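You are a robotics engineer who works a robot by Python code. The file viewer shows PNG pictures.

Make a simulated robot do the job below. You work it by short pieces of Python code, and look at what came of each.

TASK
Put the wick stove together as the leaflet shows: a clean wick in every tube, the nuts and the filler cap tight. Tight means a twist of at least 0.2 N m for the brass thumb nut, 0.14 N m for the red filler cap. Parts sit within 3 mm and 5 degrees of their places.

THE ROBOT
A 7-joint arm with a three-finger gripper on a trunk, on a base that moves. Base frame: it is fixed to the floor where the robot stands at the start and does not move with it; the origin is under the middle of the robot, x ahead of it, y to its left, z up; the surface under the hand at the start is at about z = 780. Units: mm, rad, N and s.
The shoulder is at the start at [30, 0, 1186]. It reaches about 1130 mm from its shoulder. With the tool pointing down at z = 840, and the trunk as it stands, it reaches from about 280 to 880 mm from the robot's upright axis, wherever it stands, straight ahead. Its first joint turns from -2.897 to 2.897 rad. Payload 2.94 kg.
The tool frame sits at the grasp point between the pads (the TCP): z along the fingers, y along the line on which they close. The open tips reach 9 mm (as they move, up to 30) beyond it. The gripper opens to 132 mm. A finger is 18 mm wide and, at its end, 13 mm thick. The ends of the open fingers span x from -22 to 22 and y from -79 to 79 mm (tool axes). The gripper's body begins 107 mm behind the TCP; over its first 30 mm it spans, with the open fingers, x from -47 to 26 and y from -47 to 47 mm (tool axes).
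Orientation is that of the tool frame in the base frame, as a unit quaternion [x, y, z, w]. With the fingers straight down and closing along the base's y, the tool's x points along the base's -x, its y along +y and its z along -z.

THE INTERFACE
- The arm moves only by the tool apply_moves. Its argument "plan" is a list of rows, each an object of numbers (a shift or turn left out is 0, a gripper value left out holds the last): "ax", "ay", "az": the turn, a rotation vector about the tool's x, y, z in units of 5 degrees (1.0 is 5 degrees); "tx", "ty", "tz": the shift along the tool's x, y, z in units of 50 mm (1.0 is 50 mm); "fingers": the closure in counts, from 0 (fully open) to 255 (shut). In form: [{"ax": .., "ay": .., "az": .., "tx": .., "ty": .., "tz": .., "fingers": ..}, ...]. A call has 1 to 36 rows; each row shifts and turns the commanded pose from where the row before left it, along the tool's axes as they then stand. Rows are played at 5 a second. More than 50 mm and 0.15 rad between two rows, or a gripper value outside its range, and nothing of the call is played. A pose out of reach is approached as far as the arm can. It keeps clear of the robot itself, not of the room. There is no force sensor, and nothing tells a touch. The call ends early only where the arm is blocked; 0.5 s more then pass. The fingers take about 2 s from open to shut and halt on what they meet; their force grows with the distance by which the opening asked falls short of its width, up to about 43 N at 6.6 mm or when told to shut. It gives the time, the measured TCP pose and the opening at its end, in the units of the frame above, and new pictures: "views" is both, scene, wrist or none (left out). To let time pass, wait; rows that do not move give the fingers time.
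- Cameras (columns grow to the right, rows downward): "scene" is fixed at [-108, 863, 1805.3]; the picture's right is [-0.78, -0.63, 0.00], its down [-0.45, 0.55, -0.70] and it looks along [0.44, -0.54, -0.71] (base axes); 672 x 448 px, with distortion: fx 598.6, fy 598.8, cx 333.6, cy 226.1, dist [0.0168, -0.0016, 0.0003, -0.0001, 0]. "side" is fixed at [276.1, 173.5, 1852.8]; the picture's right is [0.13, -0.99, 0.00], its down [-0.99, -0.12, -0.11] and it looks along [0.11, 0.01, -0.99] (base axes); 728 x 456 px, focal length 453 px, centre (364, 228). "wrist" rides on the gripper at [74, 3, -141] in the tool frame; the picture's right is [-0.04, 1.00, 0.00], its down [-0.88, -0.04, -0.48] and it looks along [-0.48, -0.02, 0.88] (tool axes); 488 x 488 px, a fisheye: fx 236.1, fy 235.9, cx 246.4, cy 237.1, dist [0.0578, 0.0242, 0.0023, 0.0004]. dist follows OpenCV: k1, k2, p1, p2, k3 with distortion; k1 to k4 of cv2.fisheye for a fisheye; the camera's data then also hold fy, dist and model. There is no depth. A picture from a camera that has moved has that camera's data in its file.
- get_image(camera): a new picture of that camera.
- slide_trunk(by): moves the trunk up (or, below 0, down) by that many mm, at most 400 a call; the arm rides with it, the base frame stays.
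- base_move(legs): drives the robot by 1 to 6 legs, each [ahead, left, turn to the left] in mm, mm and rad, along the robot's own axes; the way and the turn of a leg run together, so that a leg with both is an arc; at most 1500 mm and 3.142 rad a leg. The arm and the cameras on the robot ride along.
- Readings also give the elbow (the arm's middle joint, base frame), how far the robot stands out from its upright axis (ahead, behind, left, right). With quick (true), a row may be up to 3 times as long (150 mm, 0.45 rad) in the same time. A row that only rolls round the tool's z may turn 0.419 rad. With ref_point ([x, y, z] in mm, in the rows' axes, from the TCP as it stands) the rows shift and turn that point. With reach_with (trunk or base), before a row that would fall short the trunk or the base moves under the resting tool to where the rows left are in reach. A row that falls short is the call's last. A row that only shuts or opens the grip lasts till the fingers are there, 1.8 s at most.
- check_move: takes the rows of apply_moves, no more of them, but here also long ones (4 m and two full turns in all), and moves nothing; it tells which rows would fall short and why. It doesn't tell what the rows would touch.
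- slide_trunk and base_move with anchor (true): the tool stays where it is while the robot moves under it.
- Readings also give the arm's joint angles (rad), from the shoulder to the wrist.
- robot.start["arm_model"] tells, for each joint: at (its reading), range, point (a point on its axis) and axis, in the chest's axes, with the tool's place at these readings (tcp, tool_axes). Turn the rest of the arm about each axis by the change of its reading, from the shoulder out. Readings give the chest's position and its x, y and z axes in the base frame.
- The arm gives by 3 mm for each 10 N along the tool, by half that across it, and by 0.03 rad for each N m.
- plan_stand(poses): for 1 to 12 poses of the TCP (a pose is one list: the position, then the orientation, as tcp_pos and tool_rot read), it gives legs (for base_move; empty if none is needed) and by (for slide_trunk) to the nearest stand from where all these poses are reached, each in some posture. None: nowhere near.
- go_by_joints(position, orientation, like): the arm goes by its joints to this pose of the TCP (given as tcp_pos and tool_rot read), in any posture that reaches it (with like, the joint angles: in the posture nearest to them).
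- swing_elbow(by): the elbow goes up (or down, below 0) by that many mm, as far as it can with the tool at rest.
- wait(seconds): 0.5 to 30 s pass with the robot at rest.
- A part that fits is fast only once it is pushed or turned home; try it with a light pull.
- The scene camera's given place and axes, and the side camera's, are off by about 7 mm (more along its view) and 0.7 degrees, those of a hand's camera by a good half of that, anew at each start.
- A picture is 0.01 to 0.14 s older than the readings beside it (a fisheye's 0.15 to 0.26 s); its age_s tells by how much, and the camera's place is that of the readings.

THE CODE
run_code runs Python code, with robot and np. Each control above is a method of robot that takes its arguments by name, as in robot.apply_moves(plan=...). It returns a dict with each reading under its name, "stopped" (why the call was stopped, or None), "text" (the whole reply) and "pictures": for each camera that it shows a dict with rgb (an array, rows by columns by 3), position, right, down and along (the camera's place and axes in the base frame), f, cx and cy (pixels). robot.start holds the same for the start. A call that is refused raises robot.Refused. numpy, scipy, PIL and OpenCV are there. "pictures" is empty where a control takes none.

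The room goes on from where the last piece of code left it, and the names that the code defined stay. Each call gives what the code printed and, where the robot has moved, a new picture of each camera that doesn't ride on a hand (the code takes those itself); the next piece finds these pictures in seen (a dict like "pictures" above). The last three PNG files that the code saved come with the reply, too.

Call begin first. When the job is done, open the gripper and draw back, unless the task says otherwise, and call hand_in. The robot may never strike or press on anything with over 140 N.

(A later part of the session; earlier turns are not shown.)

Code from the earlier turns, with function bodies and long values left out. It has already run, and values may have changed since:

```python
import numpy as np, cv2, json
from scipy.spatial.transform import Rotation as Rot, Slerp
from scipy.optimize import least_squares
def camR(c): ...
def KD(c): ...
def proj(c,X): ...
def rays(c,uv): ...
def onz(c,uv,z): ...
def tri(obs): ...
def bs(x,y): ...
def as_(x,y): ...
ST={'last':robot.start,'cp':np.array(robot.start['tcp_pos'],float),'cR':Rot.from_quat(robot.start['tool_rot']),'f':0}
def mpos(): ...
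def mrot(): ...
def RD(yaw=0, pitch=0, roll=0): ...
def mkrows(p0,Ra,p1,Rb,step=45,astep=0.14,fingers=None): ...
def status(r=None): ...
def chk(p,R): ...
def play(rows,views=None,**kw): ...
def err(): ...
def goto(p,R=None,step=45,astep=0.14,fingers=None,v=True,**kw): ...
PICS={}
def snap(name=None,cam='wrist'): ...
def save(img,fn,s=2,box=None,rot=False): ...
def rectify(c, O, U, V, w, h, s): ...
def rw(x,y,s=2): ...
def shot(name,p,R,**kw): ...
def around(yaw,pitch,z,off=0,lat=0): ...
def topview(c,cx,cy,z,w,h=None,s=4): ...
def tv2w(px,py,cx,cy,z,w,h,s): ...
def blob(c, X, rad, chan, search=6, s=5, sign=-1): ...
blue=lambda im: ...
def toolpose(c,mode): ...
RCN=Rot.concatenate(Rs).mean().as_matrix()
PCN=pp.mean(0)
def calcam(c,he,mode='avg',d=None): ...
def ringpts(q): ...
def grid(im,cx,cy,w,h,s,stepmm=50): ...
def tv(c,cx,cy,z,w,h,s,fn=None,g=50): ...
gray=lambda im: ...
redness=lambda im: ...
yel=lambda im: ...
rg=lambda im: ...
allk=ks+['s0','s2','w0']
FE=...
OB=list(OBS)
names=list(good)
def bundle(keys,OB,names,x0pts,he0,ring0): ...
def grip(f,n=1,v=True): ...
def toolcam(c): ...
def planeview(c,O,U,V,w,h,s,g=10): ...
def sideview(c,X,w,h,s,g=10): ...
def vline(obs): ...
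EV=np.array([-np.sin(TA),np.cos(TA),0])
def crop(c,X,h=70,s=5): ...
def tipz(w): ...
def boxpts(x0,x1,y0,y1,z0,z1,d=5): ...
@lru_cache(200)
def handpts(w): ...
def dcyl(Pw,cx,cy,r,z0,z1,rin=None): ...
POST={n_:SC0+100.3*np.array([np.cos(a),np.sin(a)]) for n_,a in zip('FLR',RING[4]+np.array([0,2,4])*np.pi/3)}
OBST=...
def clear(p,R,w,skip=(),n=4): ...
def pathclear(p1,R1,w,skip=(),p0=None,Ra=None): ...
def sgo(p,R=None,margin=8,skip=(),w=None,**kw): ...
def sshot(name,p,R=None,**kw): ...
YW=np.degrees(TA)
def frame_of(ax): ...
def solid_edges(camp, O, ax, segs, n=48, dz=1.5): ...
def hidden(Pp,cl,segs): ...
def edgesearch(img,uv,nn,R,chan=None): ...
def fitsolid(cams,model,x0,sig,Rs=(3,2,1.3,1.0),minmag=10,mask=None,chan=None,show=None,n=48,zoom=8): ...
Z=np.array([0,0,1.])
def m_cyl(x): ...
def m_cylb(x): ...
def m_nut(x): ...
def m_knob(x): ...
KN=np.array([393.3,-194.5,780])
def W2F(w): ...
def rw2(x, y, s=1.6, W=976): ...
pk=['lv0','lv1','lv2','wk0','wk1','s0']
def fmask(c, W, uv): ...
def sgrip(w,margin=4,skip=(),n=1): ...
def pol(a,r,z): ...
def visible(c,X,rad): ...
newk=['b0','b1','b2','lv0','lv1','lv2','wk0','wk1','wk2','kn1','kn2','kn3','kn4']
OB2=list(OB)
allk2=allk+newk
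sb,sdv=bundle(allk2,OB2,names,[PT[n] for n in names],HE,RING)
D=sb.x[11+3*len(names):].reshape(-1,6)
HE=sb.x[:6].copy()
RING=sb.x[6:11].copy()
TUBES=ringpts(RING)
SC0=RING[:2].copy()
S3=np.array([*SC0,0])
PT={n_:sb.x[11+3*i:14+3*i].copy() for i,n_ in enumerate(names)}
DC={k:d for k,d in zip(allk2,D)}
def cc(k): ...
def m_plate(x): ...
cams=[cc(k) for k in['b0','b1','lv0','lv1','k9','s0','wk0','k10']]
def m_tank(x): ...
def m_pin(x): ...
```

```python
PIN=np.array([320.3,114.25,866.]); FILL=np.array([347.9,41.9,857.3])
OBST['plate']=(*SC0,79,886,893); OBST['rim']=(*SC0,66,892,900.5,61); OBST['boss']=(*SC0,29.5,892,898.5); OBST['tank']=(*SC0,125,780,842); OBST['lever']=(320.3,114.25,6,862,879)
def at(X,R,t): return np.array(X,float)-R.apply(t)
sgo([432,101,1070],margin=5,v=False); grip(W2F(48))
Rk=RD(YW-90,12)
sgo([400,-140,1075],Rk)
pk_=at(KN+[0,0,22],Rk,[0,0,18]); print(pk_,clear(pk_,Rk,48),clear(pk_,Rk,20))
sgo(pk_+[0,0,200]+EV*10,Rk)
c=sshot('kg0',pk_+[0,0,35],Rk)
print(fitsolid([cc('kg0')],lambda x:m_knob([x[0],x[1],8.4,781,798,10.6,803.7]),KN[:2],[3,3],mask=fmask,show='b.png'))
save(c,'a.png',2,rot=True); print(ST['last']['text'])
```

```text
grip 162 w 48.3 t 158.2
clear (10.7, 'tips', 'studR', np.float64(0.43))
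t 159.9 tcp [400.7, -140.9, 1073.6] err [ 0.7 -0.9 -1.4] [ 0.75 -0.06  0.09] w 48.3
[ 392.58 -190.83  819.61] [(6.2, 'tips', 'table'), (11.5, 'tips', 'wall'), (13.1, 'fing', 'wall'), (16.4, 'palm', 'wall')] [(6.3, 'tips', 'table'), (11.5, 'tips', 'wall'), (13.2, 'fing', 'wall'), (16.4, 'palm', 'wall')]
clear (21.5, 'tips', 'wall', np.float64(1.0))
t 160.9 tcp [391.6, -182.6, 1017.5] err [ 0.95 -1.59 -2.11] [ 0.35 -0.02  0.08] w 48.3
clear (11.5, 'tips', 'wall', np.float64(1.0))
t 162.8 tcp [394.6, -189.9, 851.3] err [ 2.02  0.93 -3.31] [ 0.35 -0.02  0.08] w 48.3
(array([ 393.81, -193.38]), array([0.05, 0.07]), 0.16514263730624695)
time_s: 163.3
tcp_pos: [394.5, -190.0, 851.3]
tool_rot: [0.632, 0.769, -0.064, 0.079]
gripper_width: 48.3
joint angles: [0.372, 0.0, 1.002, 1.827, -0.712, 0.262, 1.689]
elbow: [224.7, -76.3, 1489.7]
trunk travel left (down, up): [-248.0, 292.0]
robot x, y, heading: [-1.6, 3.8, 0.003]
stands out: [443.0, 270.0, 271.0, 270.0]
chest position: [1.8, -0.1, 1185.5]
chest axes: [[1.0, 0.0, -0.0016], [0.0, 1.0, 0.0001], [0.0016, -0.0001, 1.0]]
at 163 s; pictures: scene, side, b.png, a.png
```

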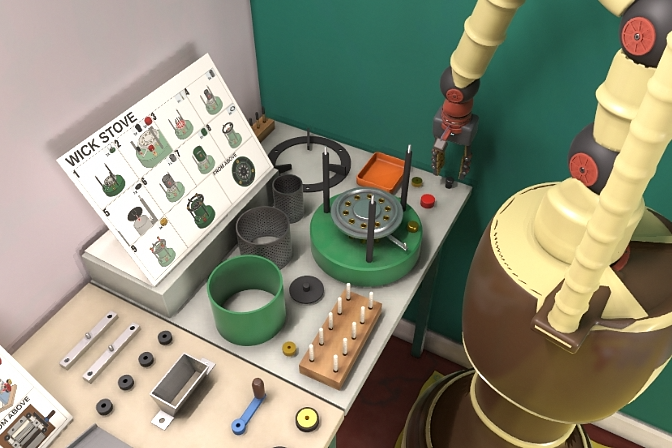

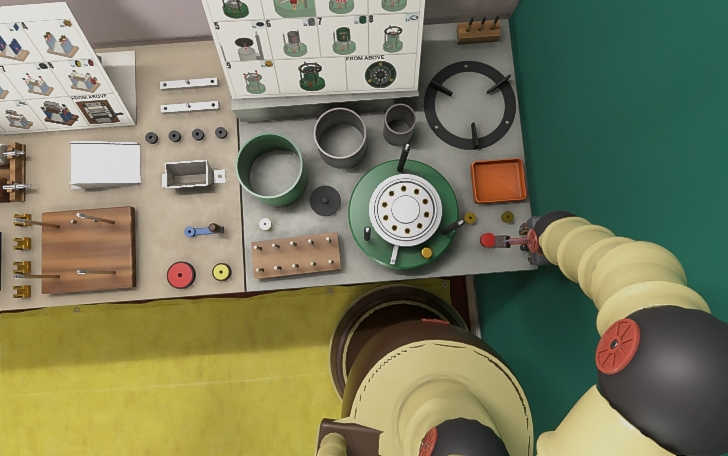

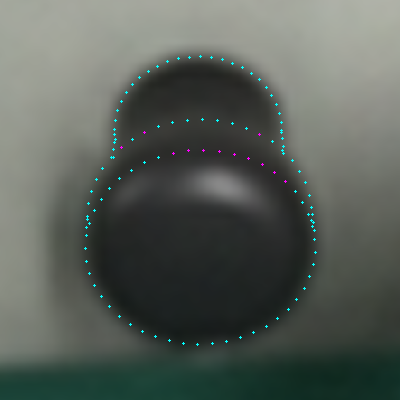

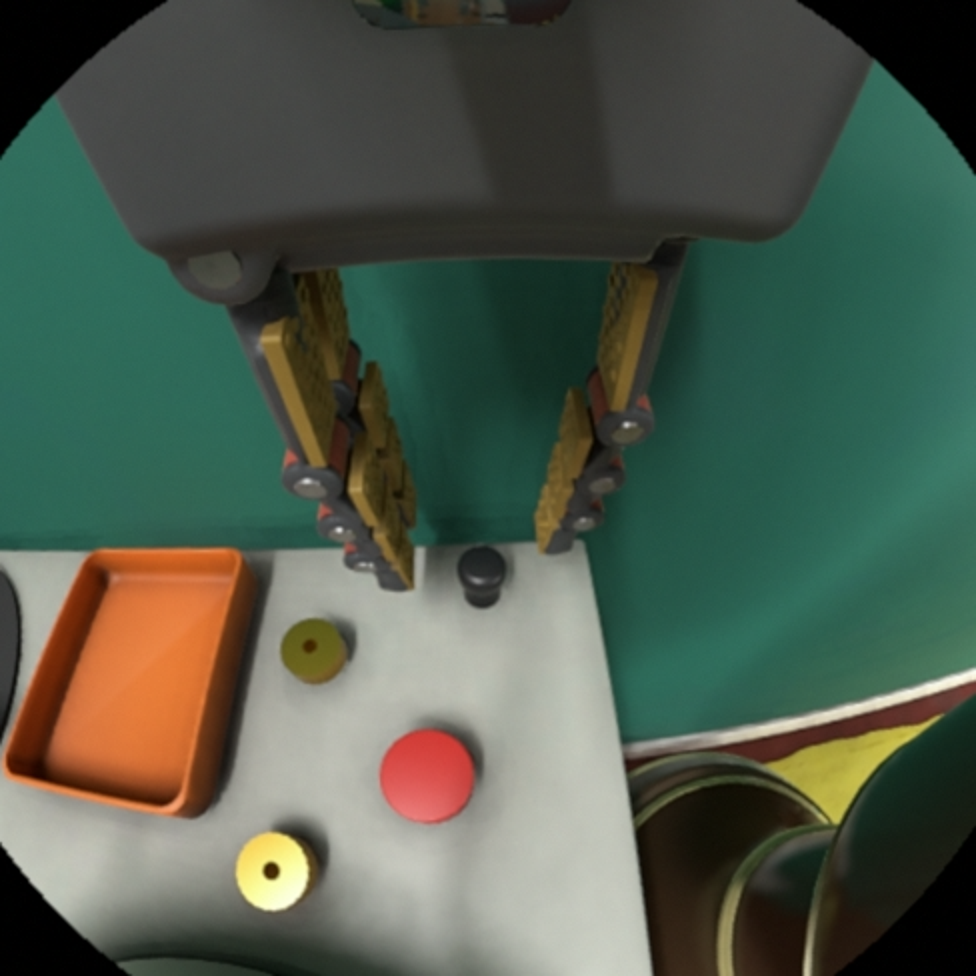

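```python
def pose():
    c=cc(snap()); return c['tp'],Rot.from_matrix(c['tR']),c
def settle(p,R=None,tol=0.6,it=3,v=True,gain=0.9,rot=True):
    # bring the measured pose to p,R by shifting the command
    R=ST['cR'] if R is None else R; p=np.array(p,float)
    for i in range(it+1):
        ST['last']=robot.wait(seconds=0.5); q,Rq,c=pose(); e=p-q; er=(R*Rq.inv()).as_rotvec()
        if v: print(' settle',i,e,np.degrees(er))
        if (np.abs(e).max()<tol and np.degrees(np.abs(er).max())<0.4) or i==it: break
        if np.linalg.norm(e)>8: raise RuntimeError('big error')
        goto(ST['cp']+gain*e,Rot.from_rotvec(er*gain*rot)*ST['cR'],v=False)
    return c
tgt=pk_+[0,0,35]
settle(tgt,Rk,tol=0.3,it=5)
print(ST['cp']-tgt)
```

```text
settle 0 [-2.   -1.44  3.4 ] [-0.37  0.01 -0.06]
 settle 1 [ 2.22  1.05 -0.47] [ 0.05  0.23 -0.05]
 settle 2 [ 0.36 -0.22  0.33] [-0.06 -0.19 -0.16]
 settle 3 [ 0.41 -0.12  0.28] [-0.06 -0.18 -0.16]
 settle 4 [-0.83  0.06 -0.16] [0.37 0.05 0.32]
 settle 5 [-1.17 -0.03 -0.77] [-0.4   0.06 -0.14]
[ 0.15 -0.6   3.04]
at 170 s; pictures: scene, side
```

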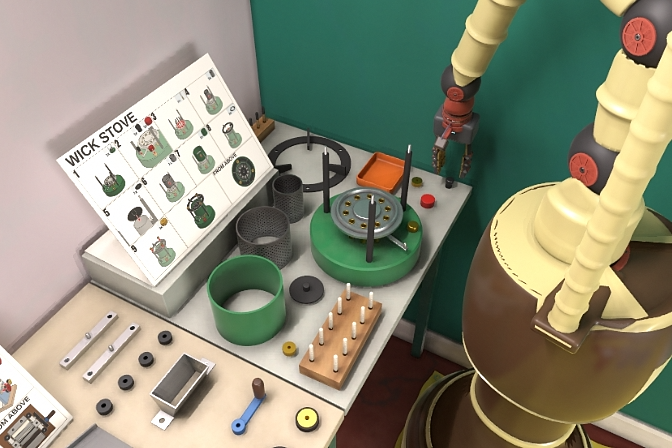

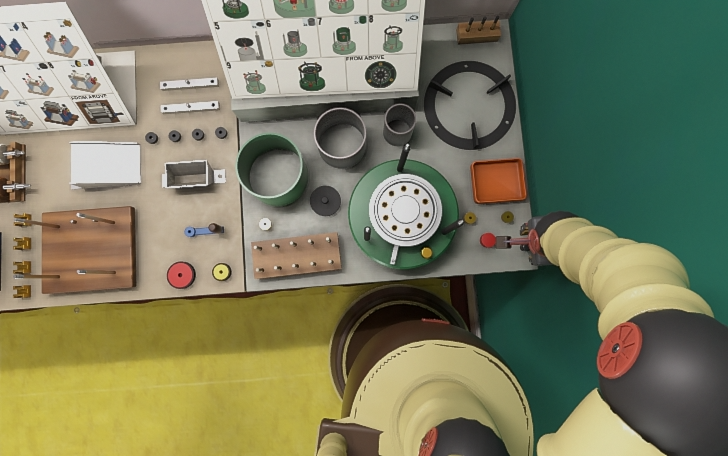

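```python
goto(ST['cp']+[0,0,-35],step=12); ST['last']=robot.wait(seconds=0.5)
q,Rq,c=pose(); print(q-pk_)
x,_,_=fitsolid([c],lambda x:m_knob([x[0],x[1],8.4,781,798,10.6,803.7]),KN[:2],[3,3],mask=fmask,show='b.png')
print(x,Rq.inv().apply([*x,802]-q))
save(c,'a.png',5,box=(160,140,340,300),rot=True)
```

```text
t 171.3 tcp [395.2, -191.0, 820.0] err [ 2.47  0.43 -2.65] [ 0.49 -0.02  0.28] w 48.3
[ 1.79 -0.09  0.83]
[ 393.5  -194.65] [ 0.3  -1.62 18.76]
at 172 s; pictures: scene, side, b.png, a.png
```

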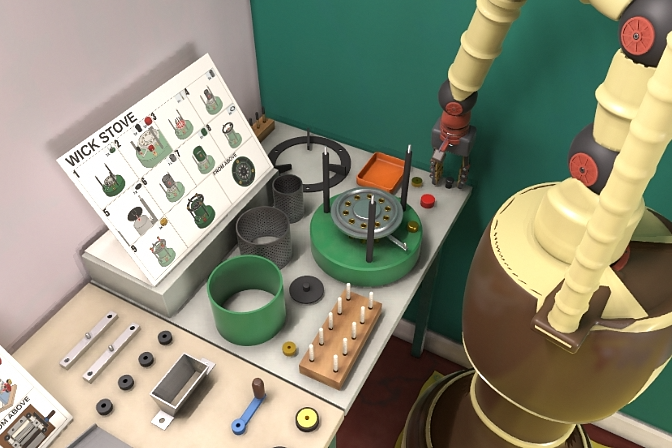

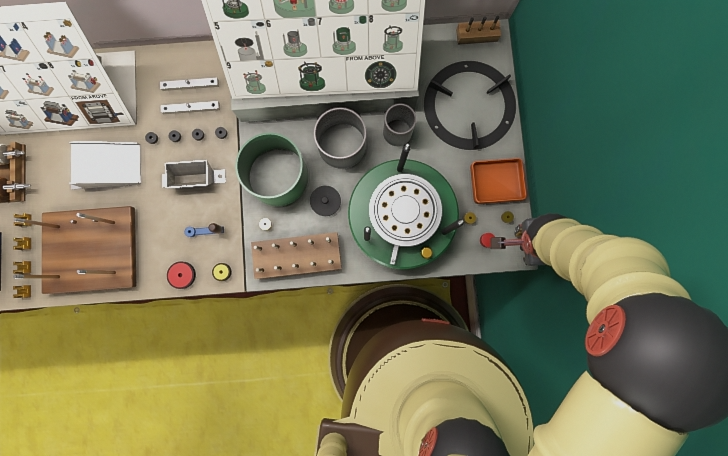

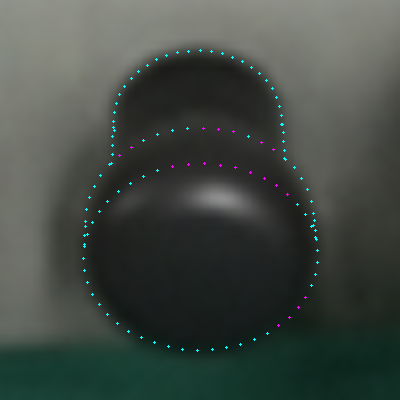

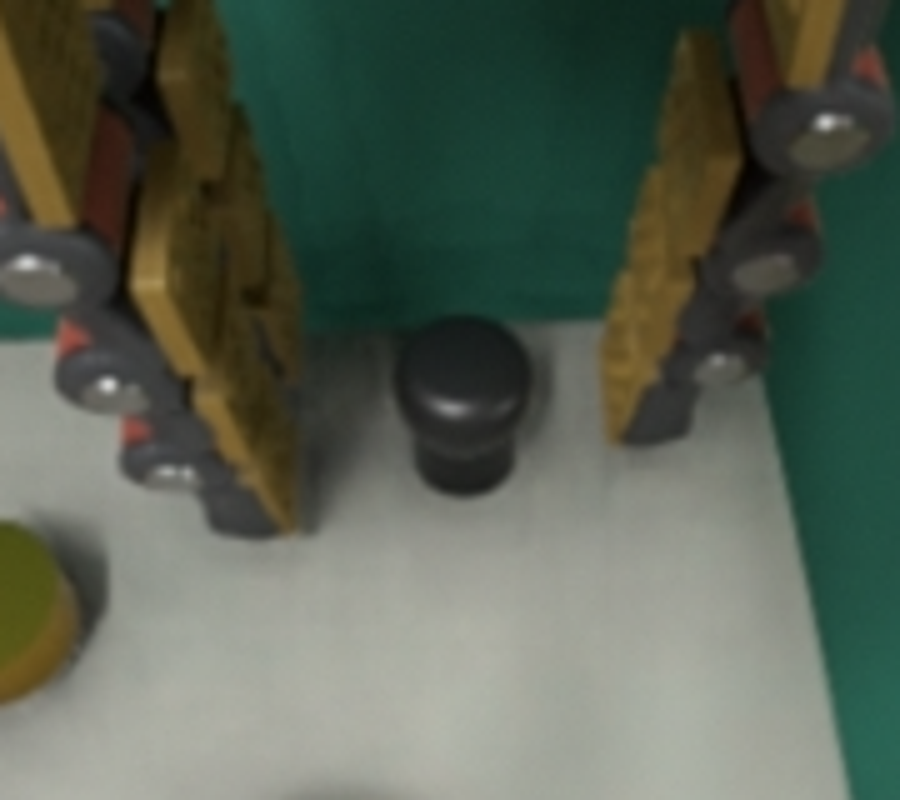

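```python
goto(ST['cp']+ST['cR'].apply([0,-1.6,0]))
grip(W2F(27)); grip(W2F(12),2)
c=snap('kg1')
goto(ST['cp']+[0,0,30]+EV*5,step=15); ST['last']=robot.wait(seconds=0.5); c2=snap('kg2')
save(np.hstack([c['rgb'][150:290,180:320],c2['rgb'][150:290,180:320]]),'a.png',6,rot=True)
```

```text
t 172.4 tcp [392.8, -190.4, 820.8] err [ 1.64  1.33 -1.85] [ 0.49 -0.02  0.28] w 48.3
grip 203 w 27.1 t 173.5
grip 232 w 21.4 t 175.1
t 176.2 tcp [390.3, -186.7, 850.8] err [ 0.11  0.13 -1.85] [0.57 0.06 0.18] w 21.4
at 177 s; pictures: scene, side, a.png
```

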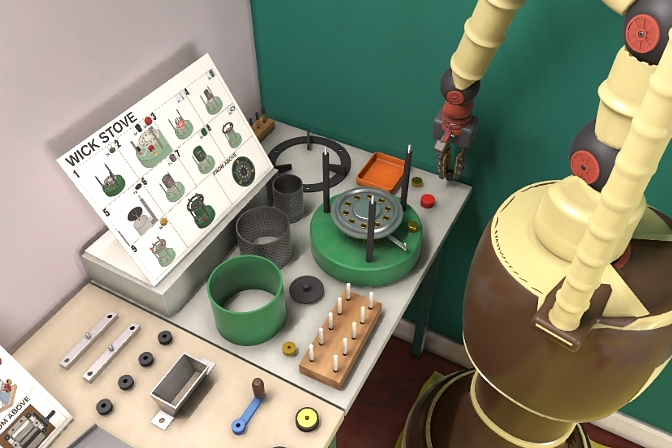

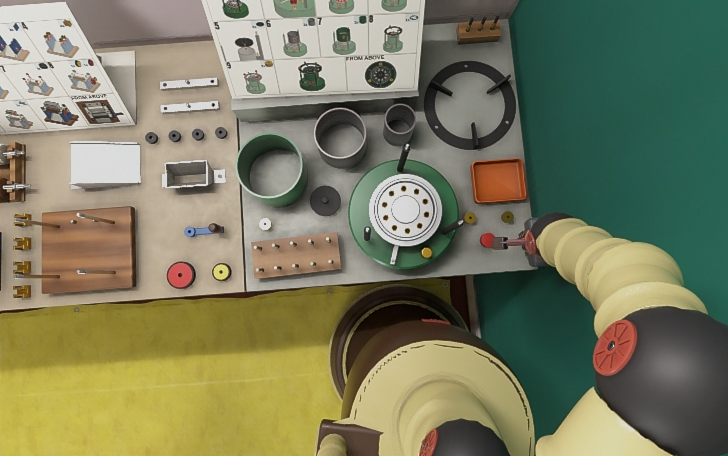

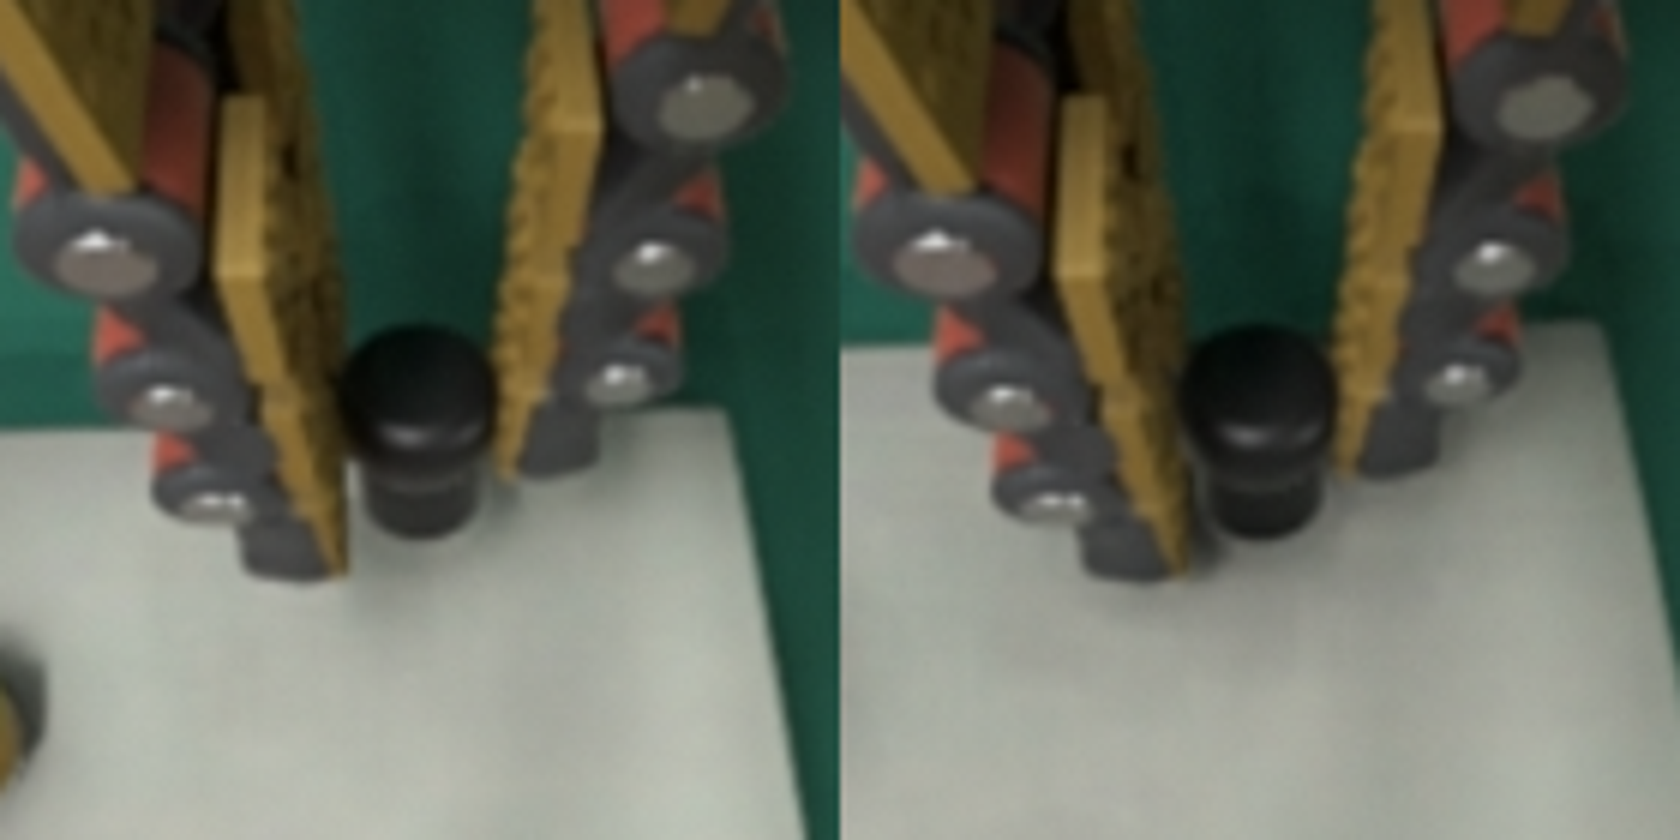

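```python
def tcam(c):
    o=toolcam(c); o['tp']=np.zeros(3); o['tR']=np.eye(3); return o
def m_held(segs,O0,ax0):
    F=frame_of(ax0)
    def m(x): return np.array(O0)+F@x[:3], F@np.array([np.radians(x[3]),np.radians(x[4]),1]), segs
    return m
ksegs=[dict(r=8.4,z0=0,z1=17,e='bs'),dict(r=10.6,z0=17,z1=22.7,e='tbs',ns=3)]
up=Rk.inv().apply(Z); O0=np.array([0.3,0,18.8])-21*up
mk=m_held(ksegs,O0,up)
for k in['kg1','kg2']:
    x,sd,r_=fitsolid([tcam(PICS[k])],mk,np.zeros(5),[2,2,0.5,3,3],show='b.png',minmag=6,Rs=(2,1.3,1)); print(x,sd,mk(x)[0],mk(x)[1])
KO=mk(x)[0]
sgo(ST['cp']+[0,0,60]+EV*25); sgo([330,-90,960],RD(-20,12)); 
Rp=RD(YW,12)
pk2=at(PIN+[0,0,12],Rp,KO); print(pk2,clear(pk2-[0,0,12],Rp,21.4))
print(robot.check_move(plan=mkrows(ST['cp'],ST['cR'],pk2+[0,0,40],Rp)+mkrows(pk2+[0,0,40],Rp,pk2-[0,0,15],Rp))['text'])
```

```text
[ 0.57  0.22 -2.52  4.98  0.91] [0.54 0.11 0.85 0.5  0.38] [ 4.64  0.22 41.93] [-0.29  0.02 -0.96]
[ 0.07  0.59 -1.22  2.1   0.15] [0.42 0.1  0.68 0.57 0.36] [ 4.85  0.59 40.55] [-0.24  0.   -0.97]
clear (15.8, 'tips', 'wall', np.float64(0.0))
t 177.6 tcp [385.7, -162.1, 910.3] err [ 0.32  0.19 -2.35] [0.57 0.06 0.18] w 21.4
clear (40.8, 'tips', 'wall', np.float64(0.0))
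t 180.7 tcp [329.9, -91.1, 958.8] err [-0.1 -1.1 -1.2] [ 0.24 -0.05 -0.02] w 21.4
[316.8  112.96 918.67] [(4.0, 'tips', 'lever'), (15.5, 'tips', 'plate'), (20.6, 'fing', 'lever'), (20.6, 'fing', 'plate')]
every row is in reach
at 181 s; pictures: scene, side, b.png
```

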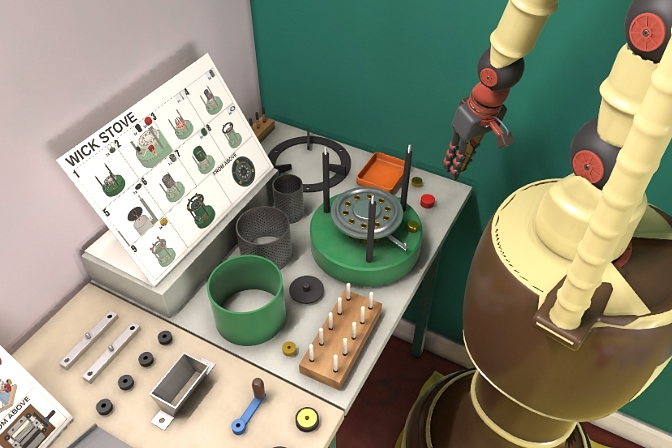

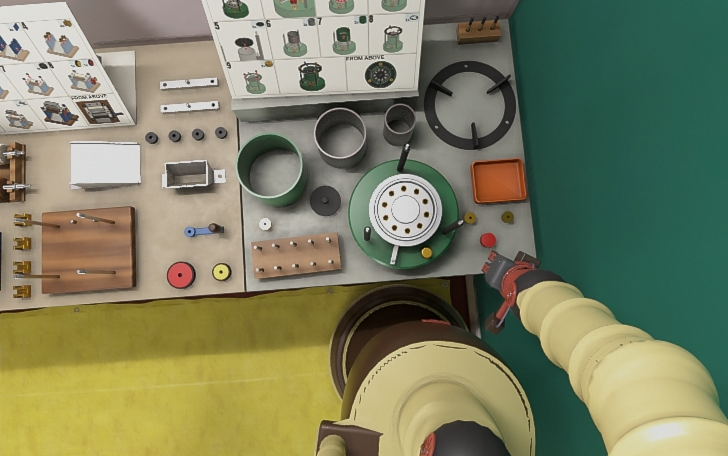

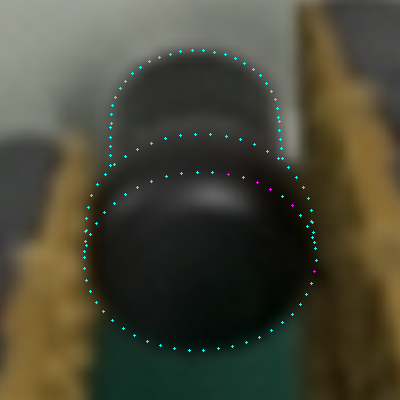

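```python
x,sd,r_=fitsolid([tcam(PICS['kg2'])],mk,[0,0,-0.5,0,0],[2,2,0.01,.01,.01],minmag=6,Rs=(2,1.3,1)); KO=mk(x)[0]; print(KO)
def circ(cen,r,n=72):
    a=np.arange(n)*2*np.pi/n; return np.array(cen)+np.c_[r*np.cos(a),r*np.sin(a),0*a],np.c_[-np.sin(a),np.cos(a),0*a]
FILLED=set()
def register(raw,extra_occ=None,v=True,tubes=True,prior=(0.5,1.5)):
    c=calcam(raw,HE); obs=[]
    for i in range(10):
        if tubes and i not in FILLED and visible(c,TUBES[i],9) and (extra_occ is None or not extra_occ(c,TUBES[i],9)):
            uv,W,sc_,rr=blob(c,TUBES[i],6,blue,search=2.5)
            if sc_>25 and 4.5<rr<7.5: obs.append((TUBES[i],uv))
    if len(obs)==0: print('register: no tubes'); return c
    X=np.array([o[0] for o in obs]); U=np.array([o[1] for o in obs])
    b=calcam(raw,np.zeros(6))
    def cam(d):
        p=b['tp']+d[:3]; Rt=Rot.from_rotvec(d[3:]/1000).as_matrix()@b['tR']; Rc=Rt@Rot.from_rotvec(HE[3:6]/1000).as_matrix()@RCN
        o=dict(b); o['position']=p+Rt@(PCN+HE[:3]); o['right'],o['down'],o['along']=Rc.T; o['tp']=p;o['tR']=Rt; return o
    s=least_squares(lambda d:np.r_[((proj(cam(d),X)-U)/0.17).ravel(),d[:3]/prior[0],d[3:]/prior[1]],np.zeros(6),loss='soft_l1')
    if v: print('register n',len(obs),'d',s.x,'rms px %.2f'%(0.17*np.sqrt(np.mean(s.fun[:-6]**2))))
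    return cam(s.x)
def look(name=None,**kw):
    ST['last']=robot.wait(seconds=0.5); return register(snap(name),**kw)
def tip(c,O): return c['tp']+c['tR']@np.array(O)
pk2=at(PIN+[0,0,12],Rp,KO)
sgo(pk2+[-20,-30,50],Rp); sgo(pk2+[0,0,20],Rp,step=20)
c=look('kp0'); print(tip(c,KO)-PIN, c['tp']-ST['cp'])
def mark(c,pts,box=(170,120,330,300),s=6,col=(255,0,255)):
    im=cv2.resize(c['rgb'][box[1]:box[3],box[0]:box[2]],None,fx=s,fy=s,interpolation=cv2.INTER_CUBIC)
    for j,Pw in enumerate(pts):
        for u in proj(c,Pw): cv2.circle(im,(int(round((u[0]-box[0]+.5)*s-.5)),int(round((u[1]-box[1]+.5)*s-.5))),1,[(255,0,255),(0,255,255),(255,255,0),(255,0,0)][j%4],-1)
    return im[::-1,::-1]
save(mark(c,[np.vstack([circ(PIN,2.7,16)[0],circ(PIN+[0,0,12],2.7,16)[0]]),circ(tip(c,KO),8.4,30)[0]]),'a.png',1); save(c,'w.png',2,rot=True)
```

```text
[ 4.74  0.69 39.84]
clear (43.9, 'fing', 'postR', np.float64(0.33))
t 182.3 tcp [296.2, 82.2, 968.1] err [-0.65 -0.67  0.15] [0.44 0.05 0.02] w 21.4
clear (25.0, 'tips', 'plate', np.float64(1.0))
t 183.5 tcp [317.1, 113.2, 937.0] err [ 0.25  0.33 -0.95] [ 0.45 -0.06  0.02] w 21.4
register n 1 d [ 0.   -0.18 -0.04 -0.08  0.05 -0.23] rms px 0.02
[ 0.21  0.04 31.84] [ 0.24 -0.21 -0.17]
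at 184 s; pictures: scene, side, a.png, w.png
```

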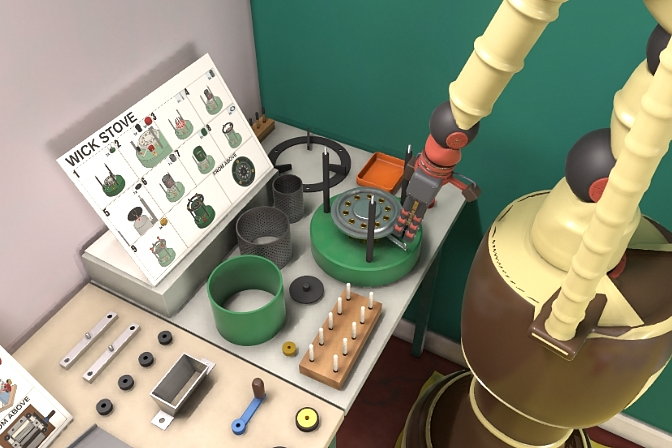

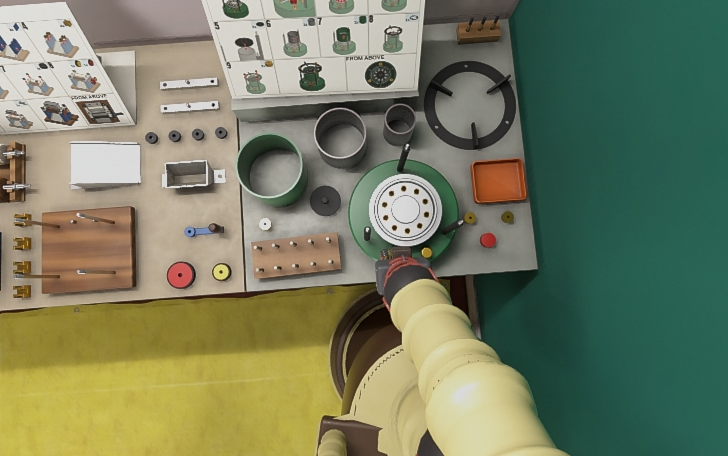

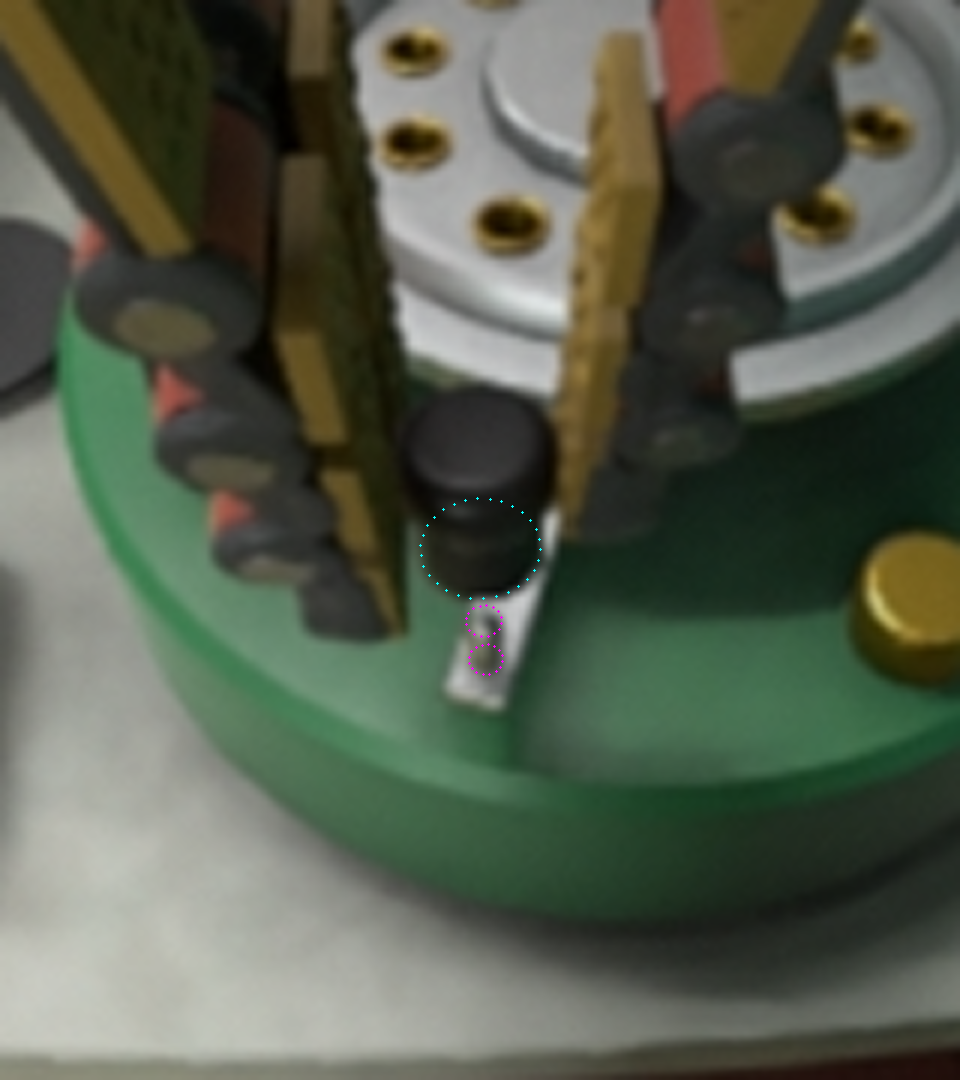

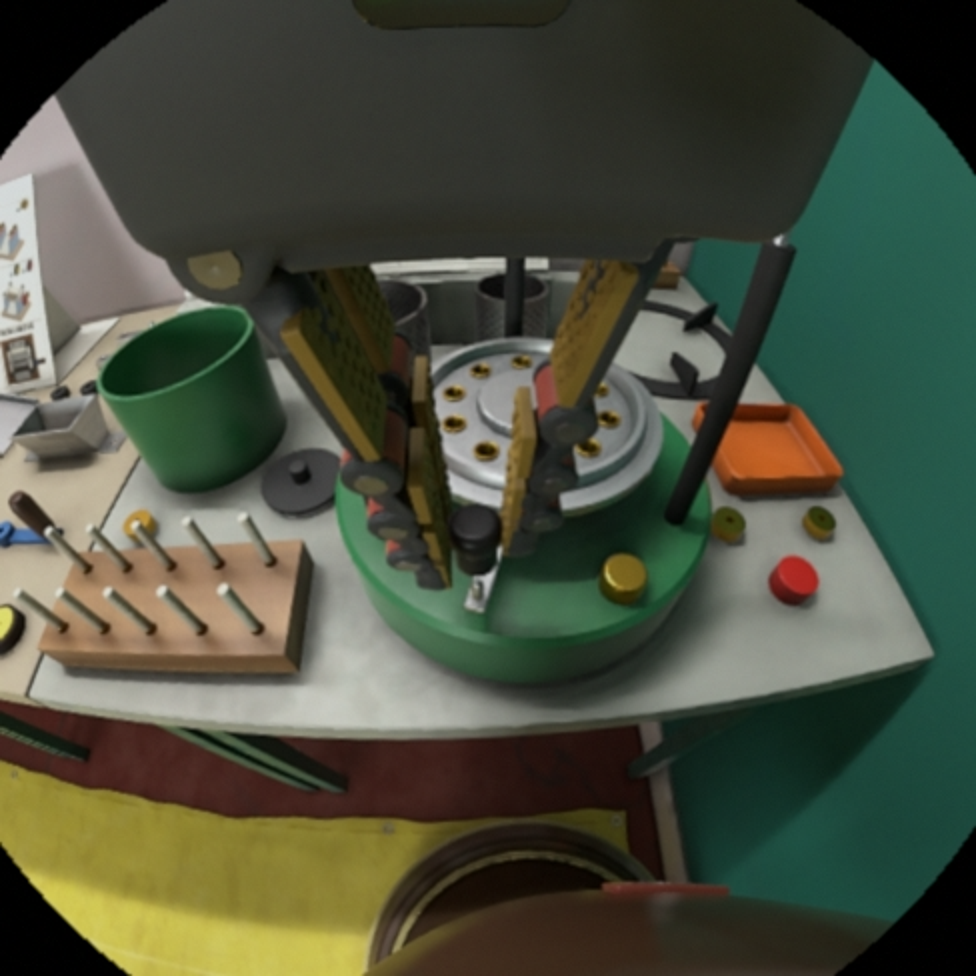

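```python
ims=[]
for dz in [16,4,4]:
    goto(ST['cp']+[0,0,-dz],step=8,v=False); c=look(v=False); print(tip(c,KO)-PIN, c['tp']-ST['cp'])
    ims.append(mark(c,[np.vstack([circ(PIN,2.7,16)[0],circ(PIN+[0,0,12],2.7,16)[0]]),circ(tip(c,KO),8.4,30)[0]],box=(215,165,285,245),s=8))
save(np.hstack(ims),'a.png',1)
```

```text
[ 0.36 -0.3  15.19] [ 0.4  -0.59 -0.82]
[-0.5   0.19 13.21] [-0.47 -0.1   1.2 ]
[-0.36  0.05  8.07] [-0.32 -0.22  0.06]
at 188 s; pictures: scene, side, a.png
```

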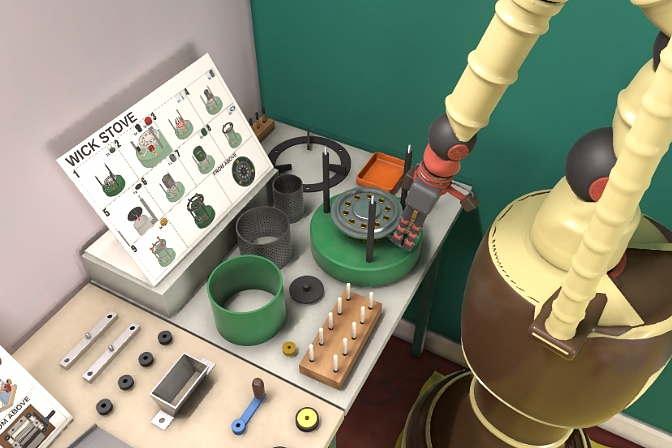

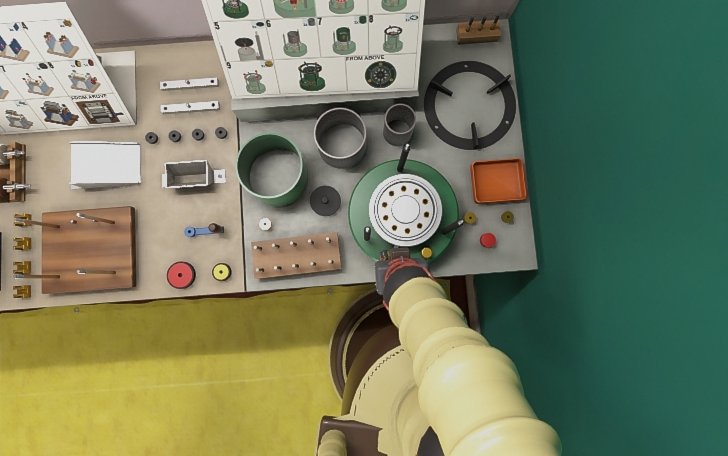

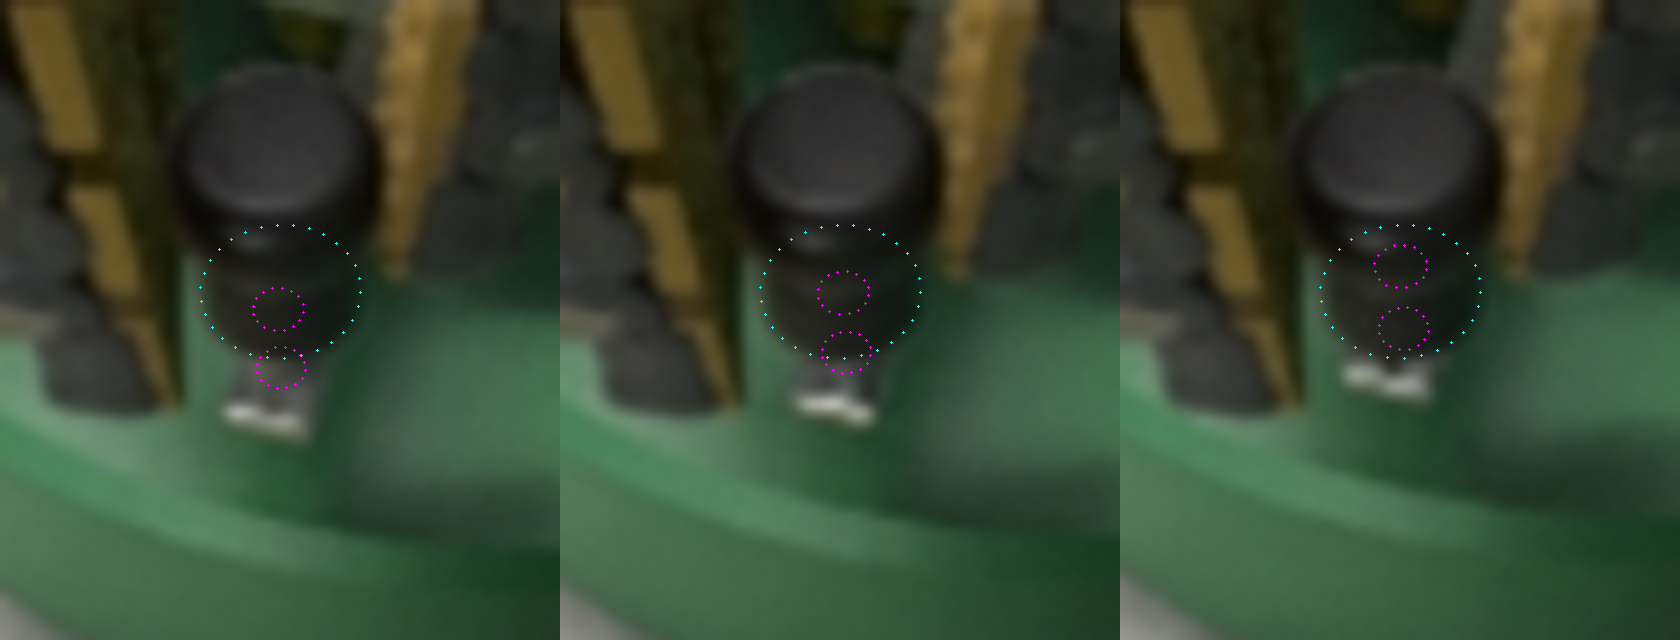

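```python
ims=[]
for dz in [3,3,3,3]:
    goto(ST['cp']+[0,0,-dz],step=8,v=False); c=look(v=False); print(tip(c,KO)-PIN, c['tp']-ST['cp'],c['w'])
    ims.append(mark(c,[np.vstack([circ(PIN,2.7,16)[0]]),circ(tip(c,KO),8.4,30)[0]],box=(220,165,275,245),s=8))
    if (c['tp']-ST['cp'])[2]>6: break
save(np.hstack(ims),'a.png',1)
```

```text
[0.42 0.2  4.84] [ 0.47 -0.06 -0.17] 21.4
[0.36 0.02 1.58] [ 0.43 -0.26 -0.42] 21.4
[0.44 0.11 1.19] [ 0.45 -0.07  2.18] 21.4
[0.47 0.19 1.11] [ 0.42 -0.03  5.09] 21.4
at 192 s; pictures: scene, side, a.png
```

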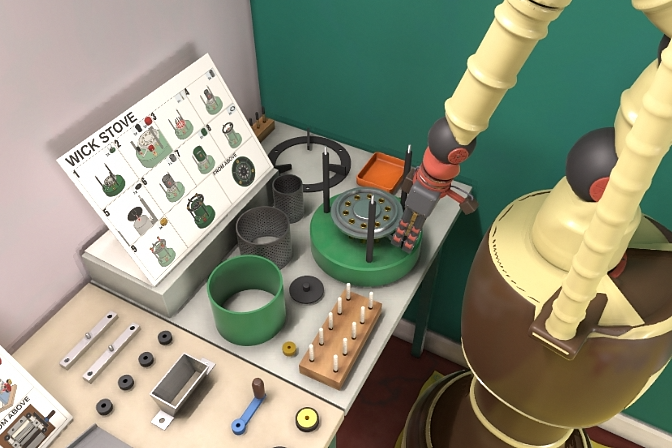

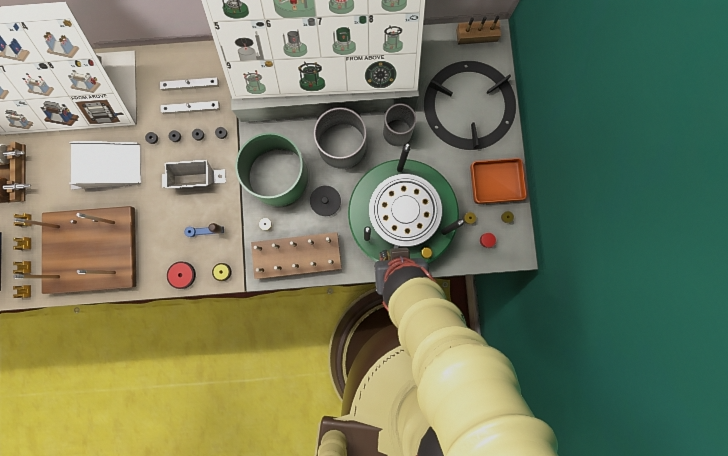

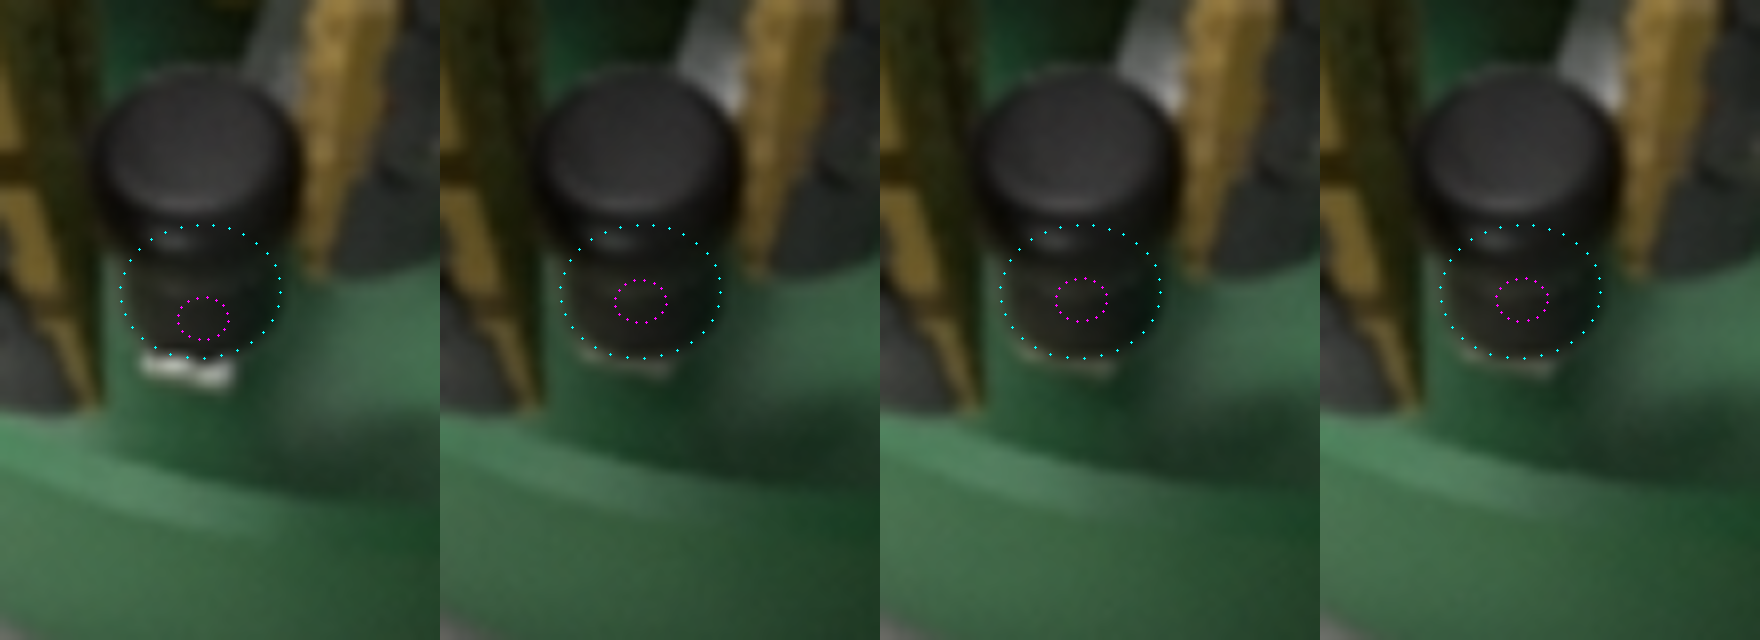

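```python
for dz in [-2.5,-2,9.5,1.5,1.5]:
    goto(ST['cp']+[0,0,dz],step=5,v=False); c=look(v=False); print(dz,tip(c,KO)-PIN, c['tp']-ST['cp'],c['w'])
    ims.append(mark(c,[np.vstack([circ(PIN,2.7,16)[0]]),circ(tip(c,KO),8.4,30)[0]],box=(220,165,275,245),s=8))
save(np.hstack([ims[-5],ims[-4],ims[-2],ims[-1]]),'a.png',1)
```

```text
-2.5 [0.17 0.31 1.12] [0.06 0.11 7.6 ] 21.4
-2 [0.27 0.44 1.23] [0.07 0.25 9.7 ] 21.4
9.5 [0.24 0.2  1.23] [ 0.15 -0.11  0.21] 21.4
1.5 [0.18 0.2  1.24] [ 0.11 -0.1  -1.28] 21.4
1.5 [ 0.24 -0.22  3.75] [ 0.18 -0.44 -0.26] 21.4
at 197 s; pictures: scene, side, a.png
```

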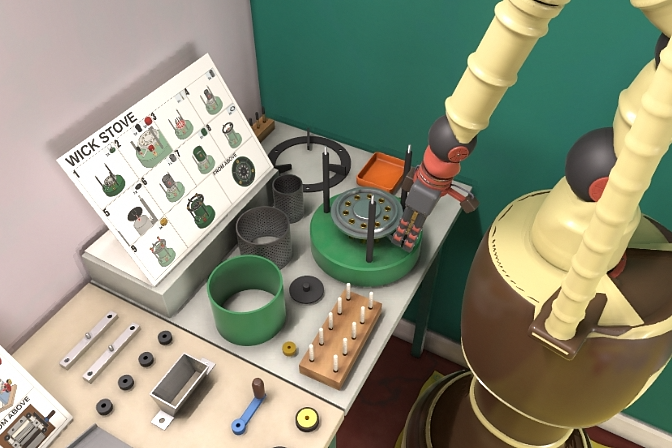

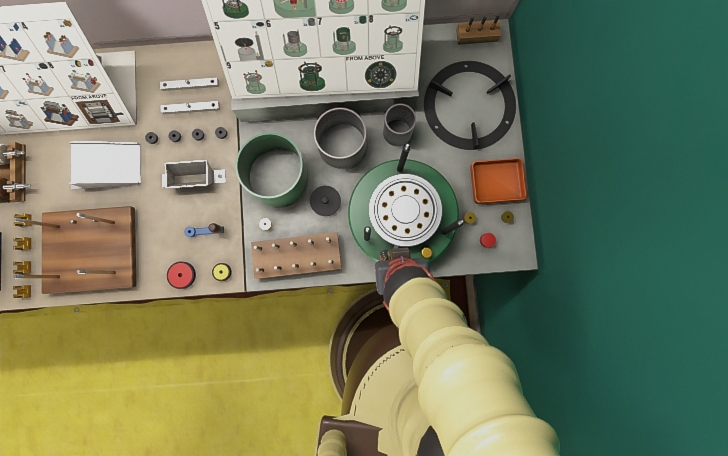

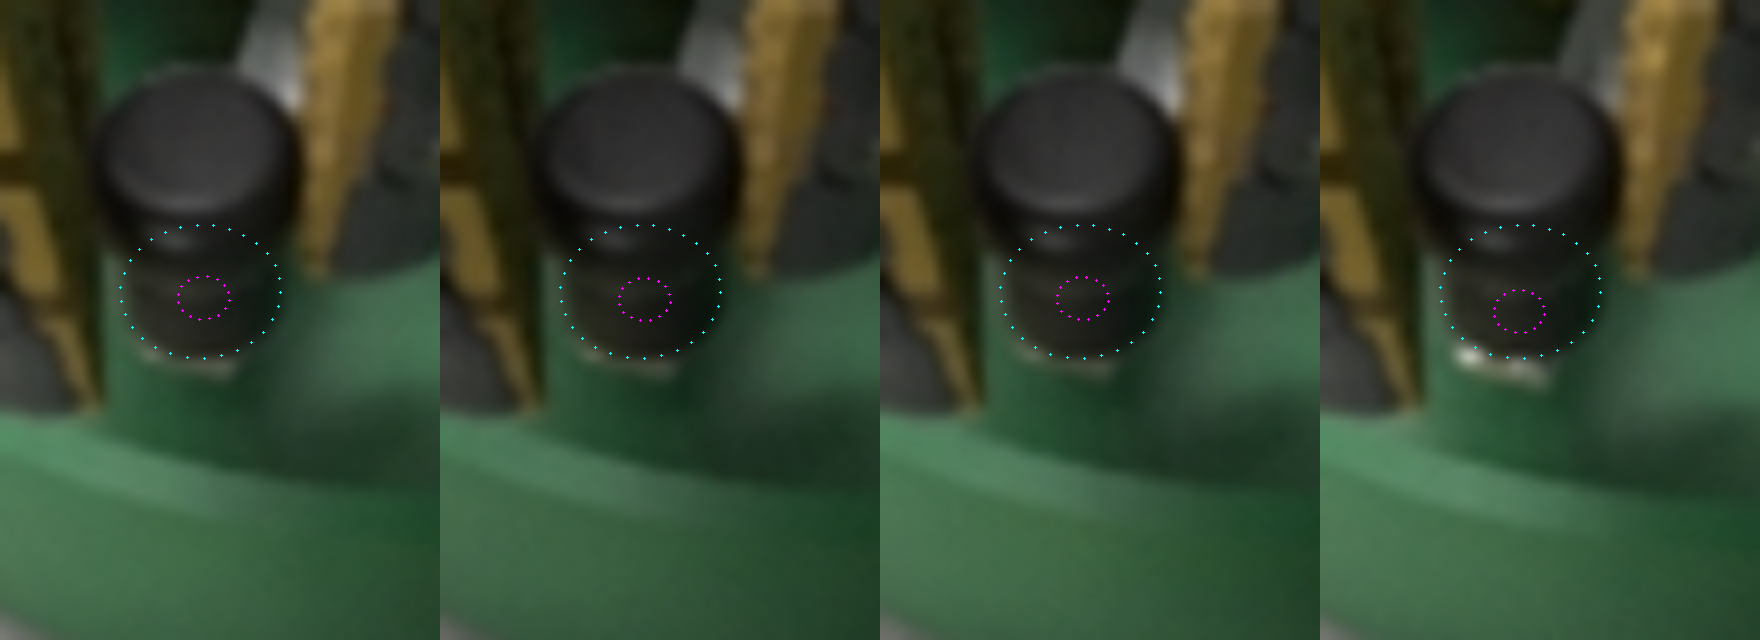

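```python
for dz in [2,2,-1,-1,-1,1,1,-1,-1,-1,-1,-1,-1,-1,-1,-1,-2,-3,-3]:
    goto(ST['cp']+[0,0,dz],step=5,v=False); c=look(v=False); print(dz,tip(c,KO)-PIN, c['tp']-ST['cp'],c['w'])
```

```text
2 [ 0.33 -0.28  5.6 ] [ 0.38 -0.48 -0.4 ] 21.4
2 [ 0.56 -0.25  8.14] [ 0.57 -0.49  0.14] 21.4
-1 [ 0.68 -0.12  6.74] [ 0.68 -0.33 -0.27] 21.4
-1 [ 0.89 -0.01  5.31] [ 0.91 -0.25 -0.69] 21.4
-1 [ 0.71 -0.19  4.84] [ 0.69 -0.41 -0.17] 21.4
1 [ 0.5  -0.21  5.42] [ 0.55 -0.41 -0.58] 21.4
1 [ 0.18 -0.38  6.74] [ 0.21 -0.61 -0.26] 21.4
-1 [ 0.39 -0.35  6.44] [ 0.42 -0.57  0.44] 21.4
-1 [ 0.94 -0.11  5.14] [ 0.96 -0.3   0.14] 21.4
-1 [0.58 0.48 2.79] [ 0.6   0.21 -1.22] 21.4
-1 [0.01 0.01 2.82] [ 0.02 -0.25 -0.19] 21.4
-1 [ 0.18 -0.05  2.02] [ 0.21 -0.29  0.02] 21.4
-1 [0.62 0.08 0.98] [ 0.61 -0.12 -0.03] 21.4
-1 [0.6  0.05 1.08] [ 0.63 -0.2   1.07] 21.4
-1 [0.71 0.09 0.81] [ 0.64 -0.02  1.8 ] 21.4
-1 [0.71 0.06 0.85] [ 0.64 -0.11  2.83] 21.4
-2 [0.68 0.18 0.82] [ 0.57 -0.02  4.8 ] 21.4
-3 [1.02 0.15 0.63] [ 0.77 -0.09  7.6 ] 21.4
-3 [ 0.72  0.21 -1.45] [ 0.52 -0.09  8.52] 21.4
at 215 s; pictures: scene, side
```

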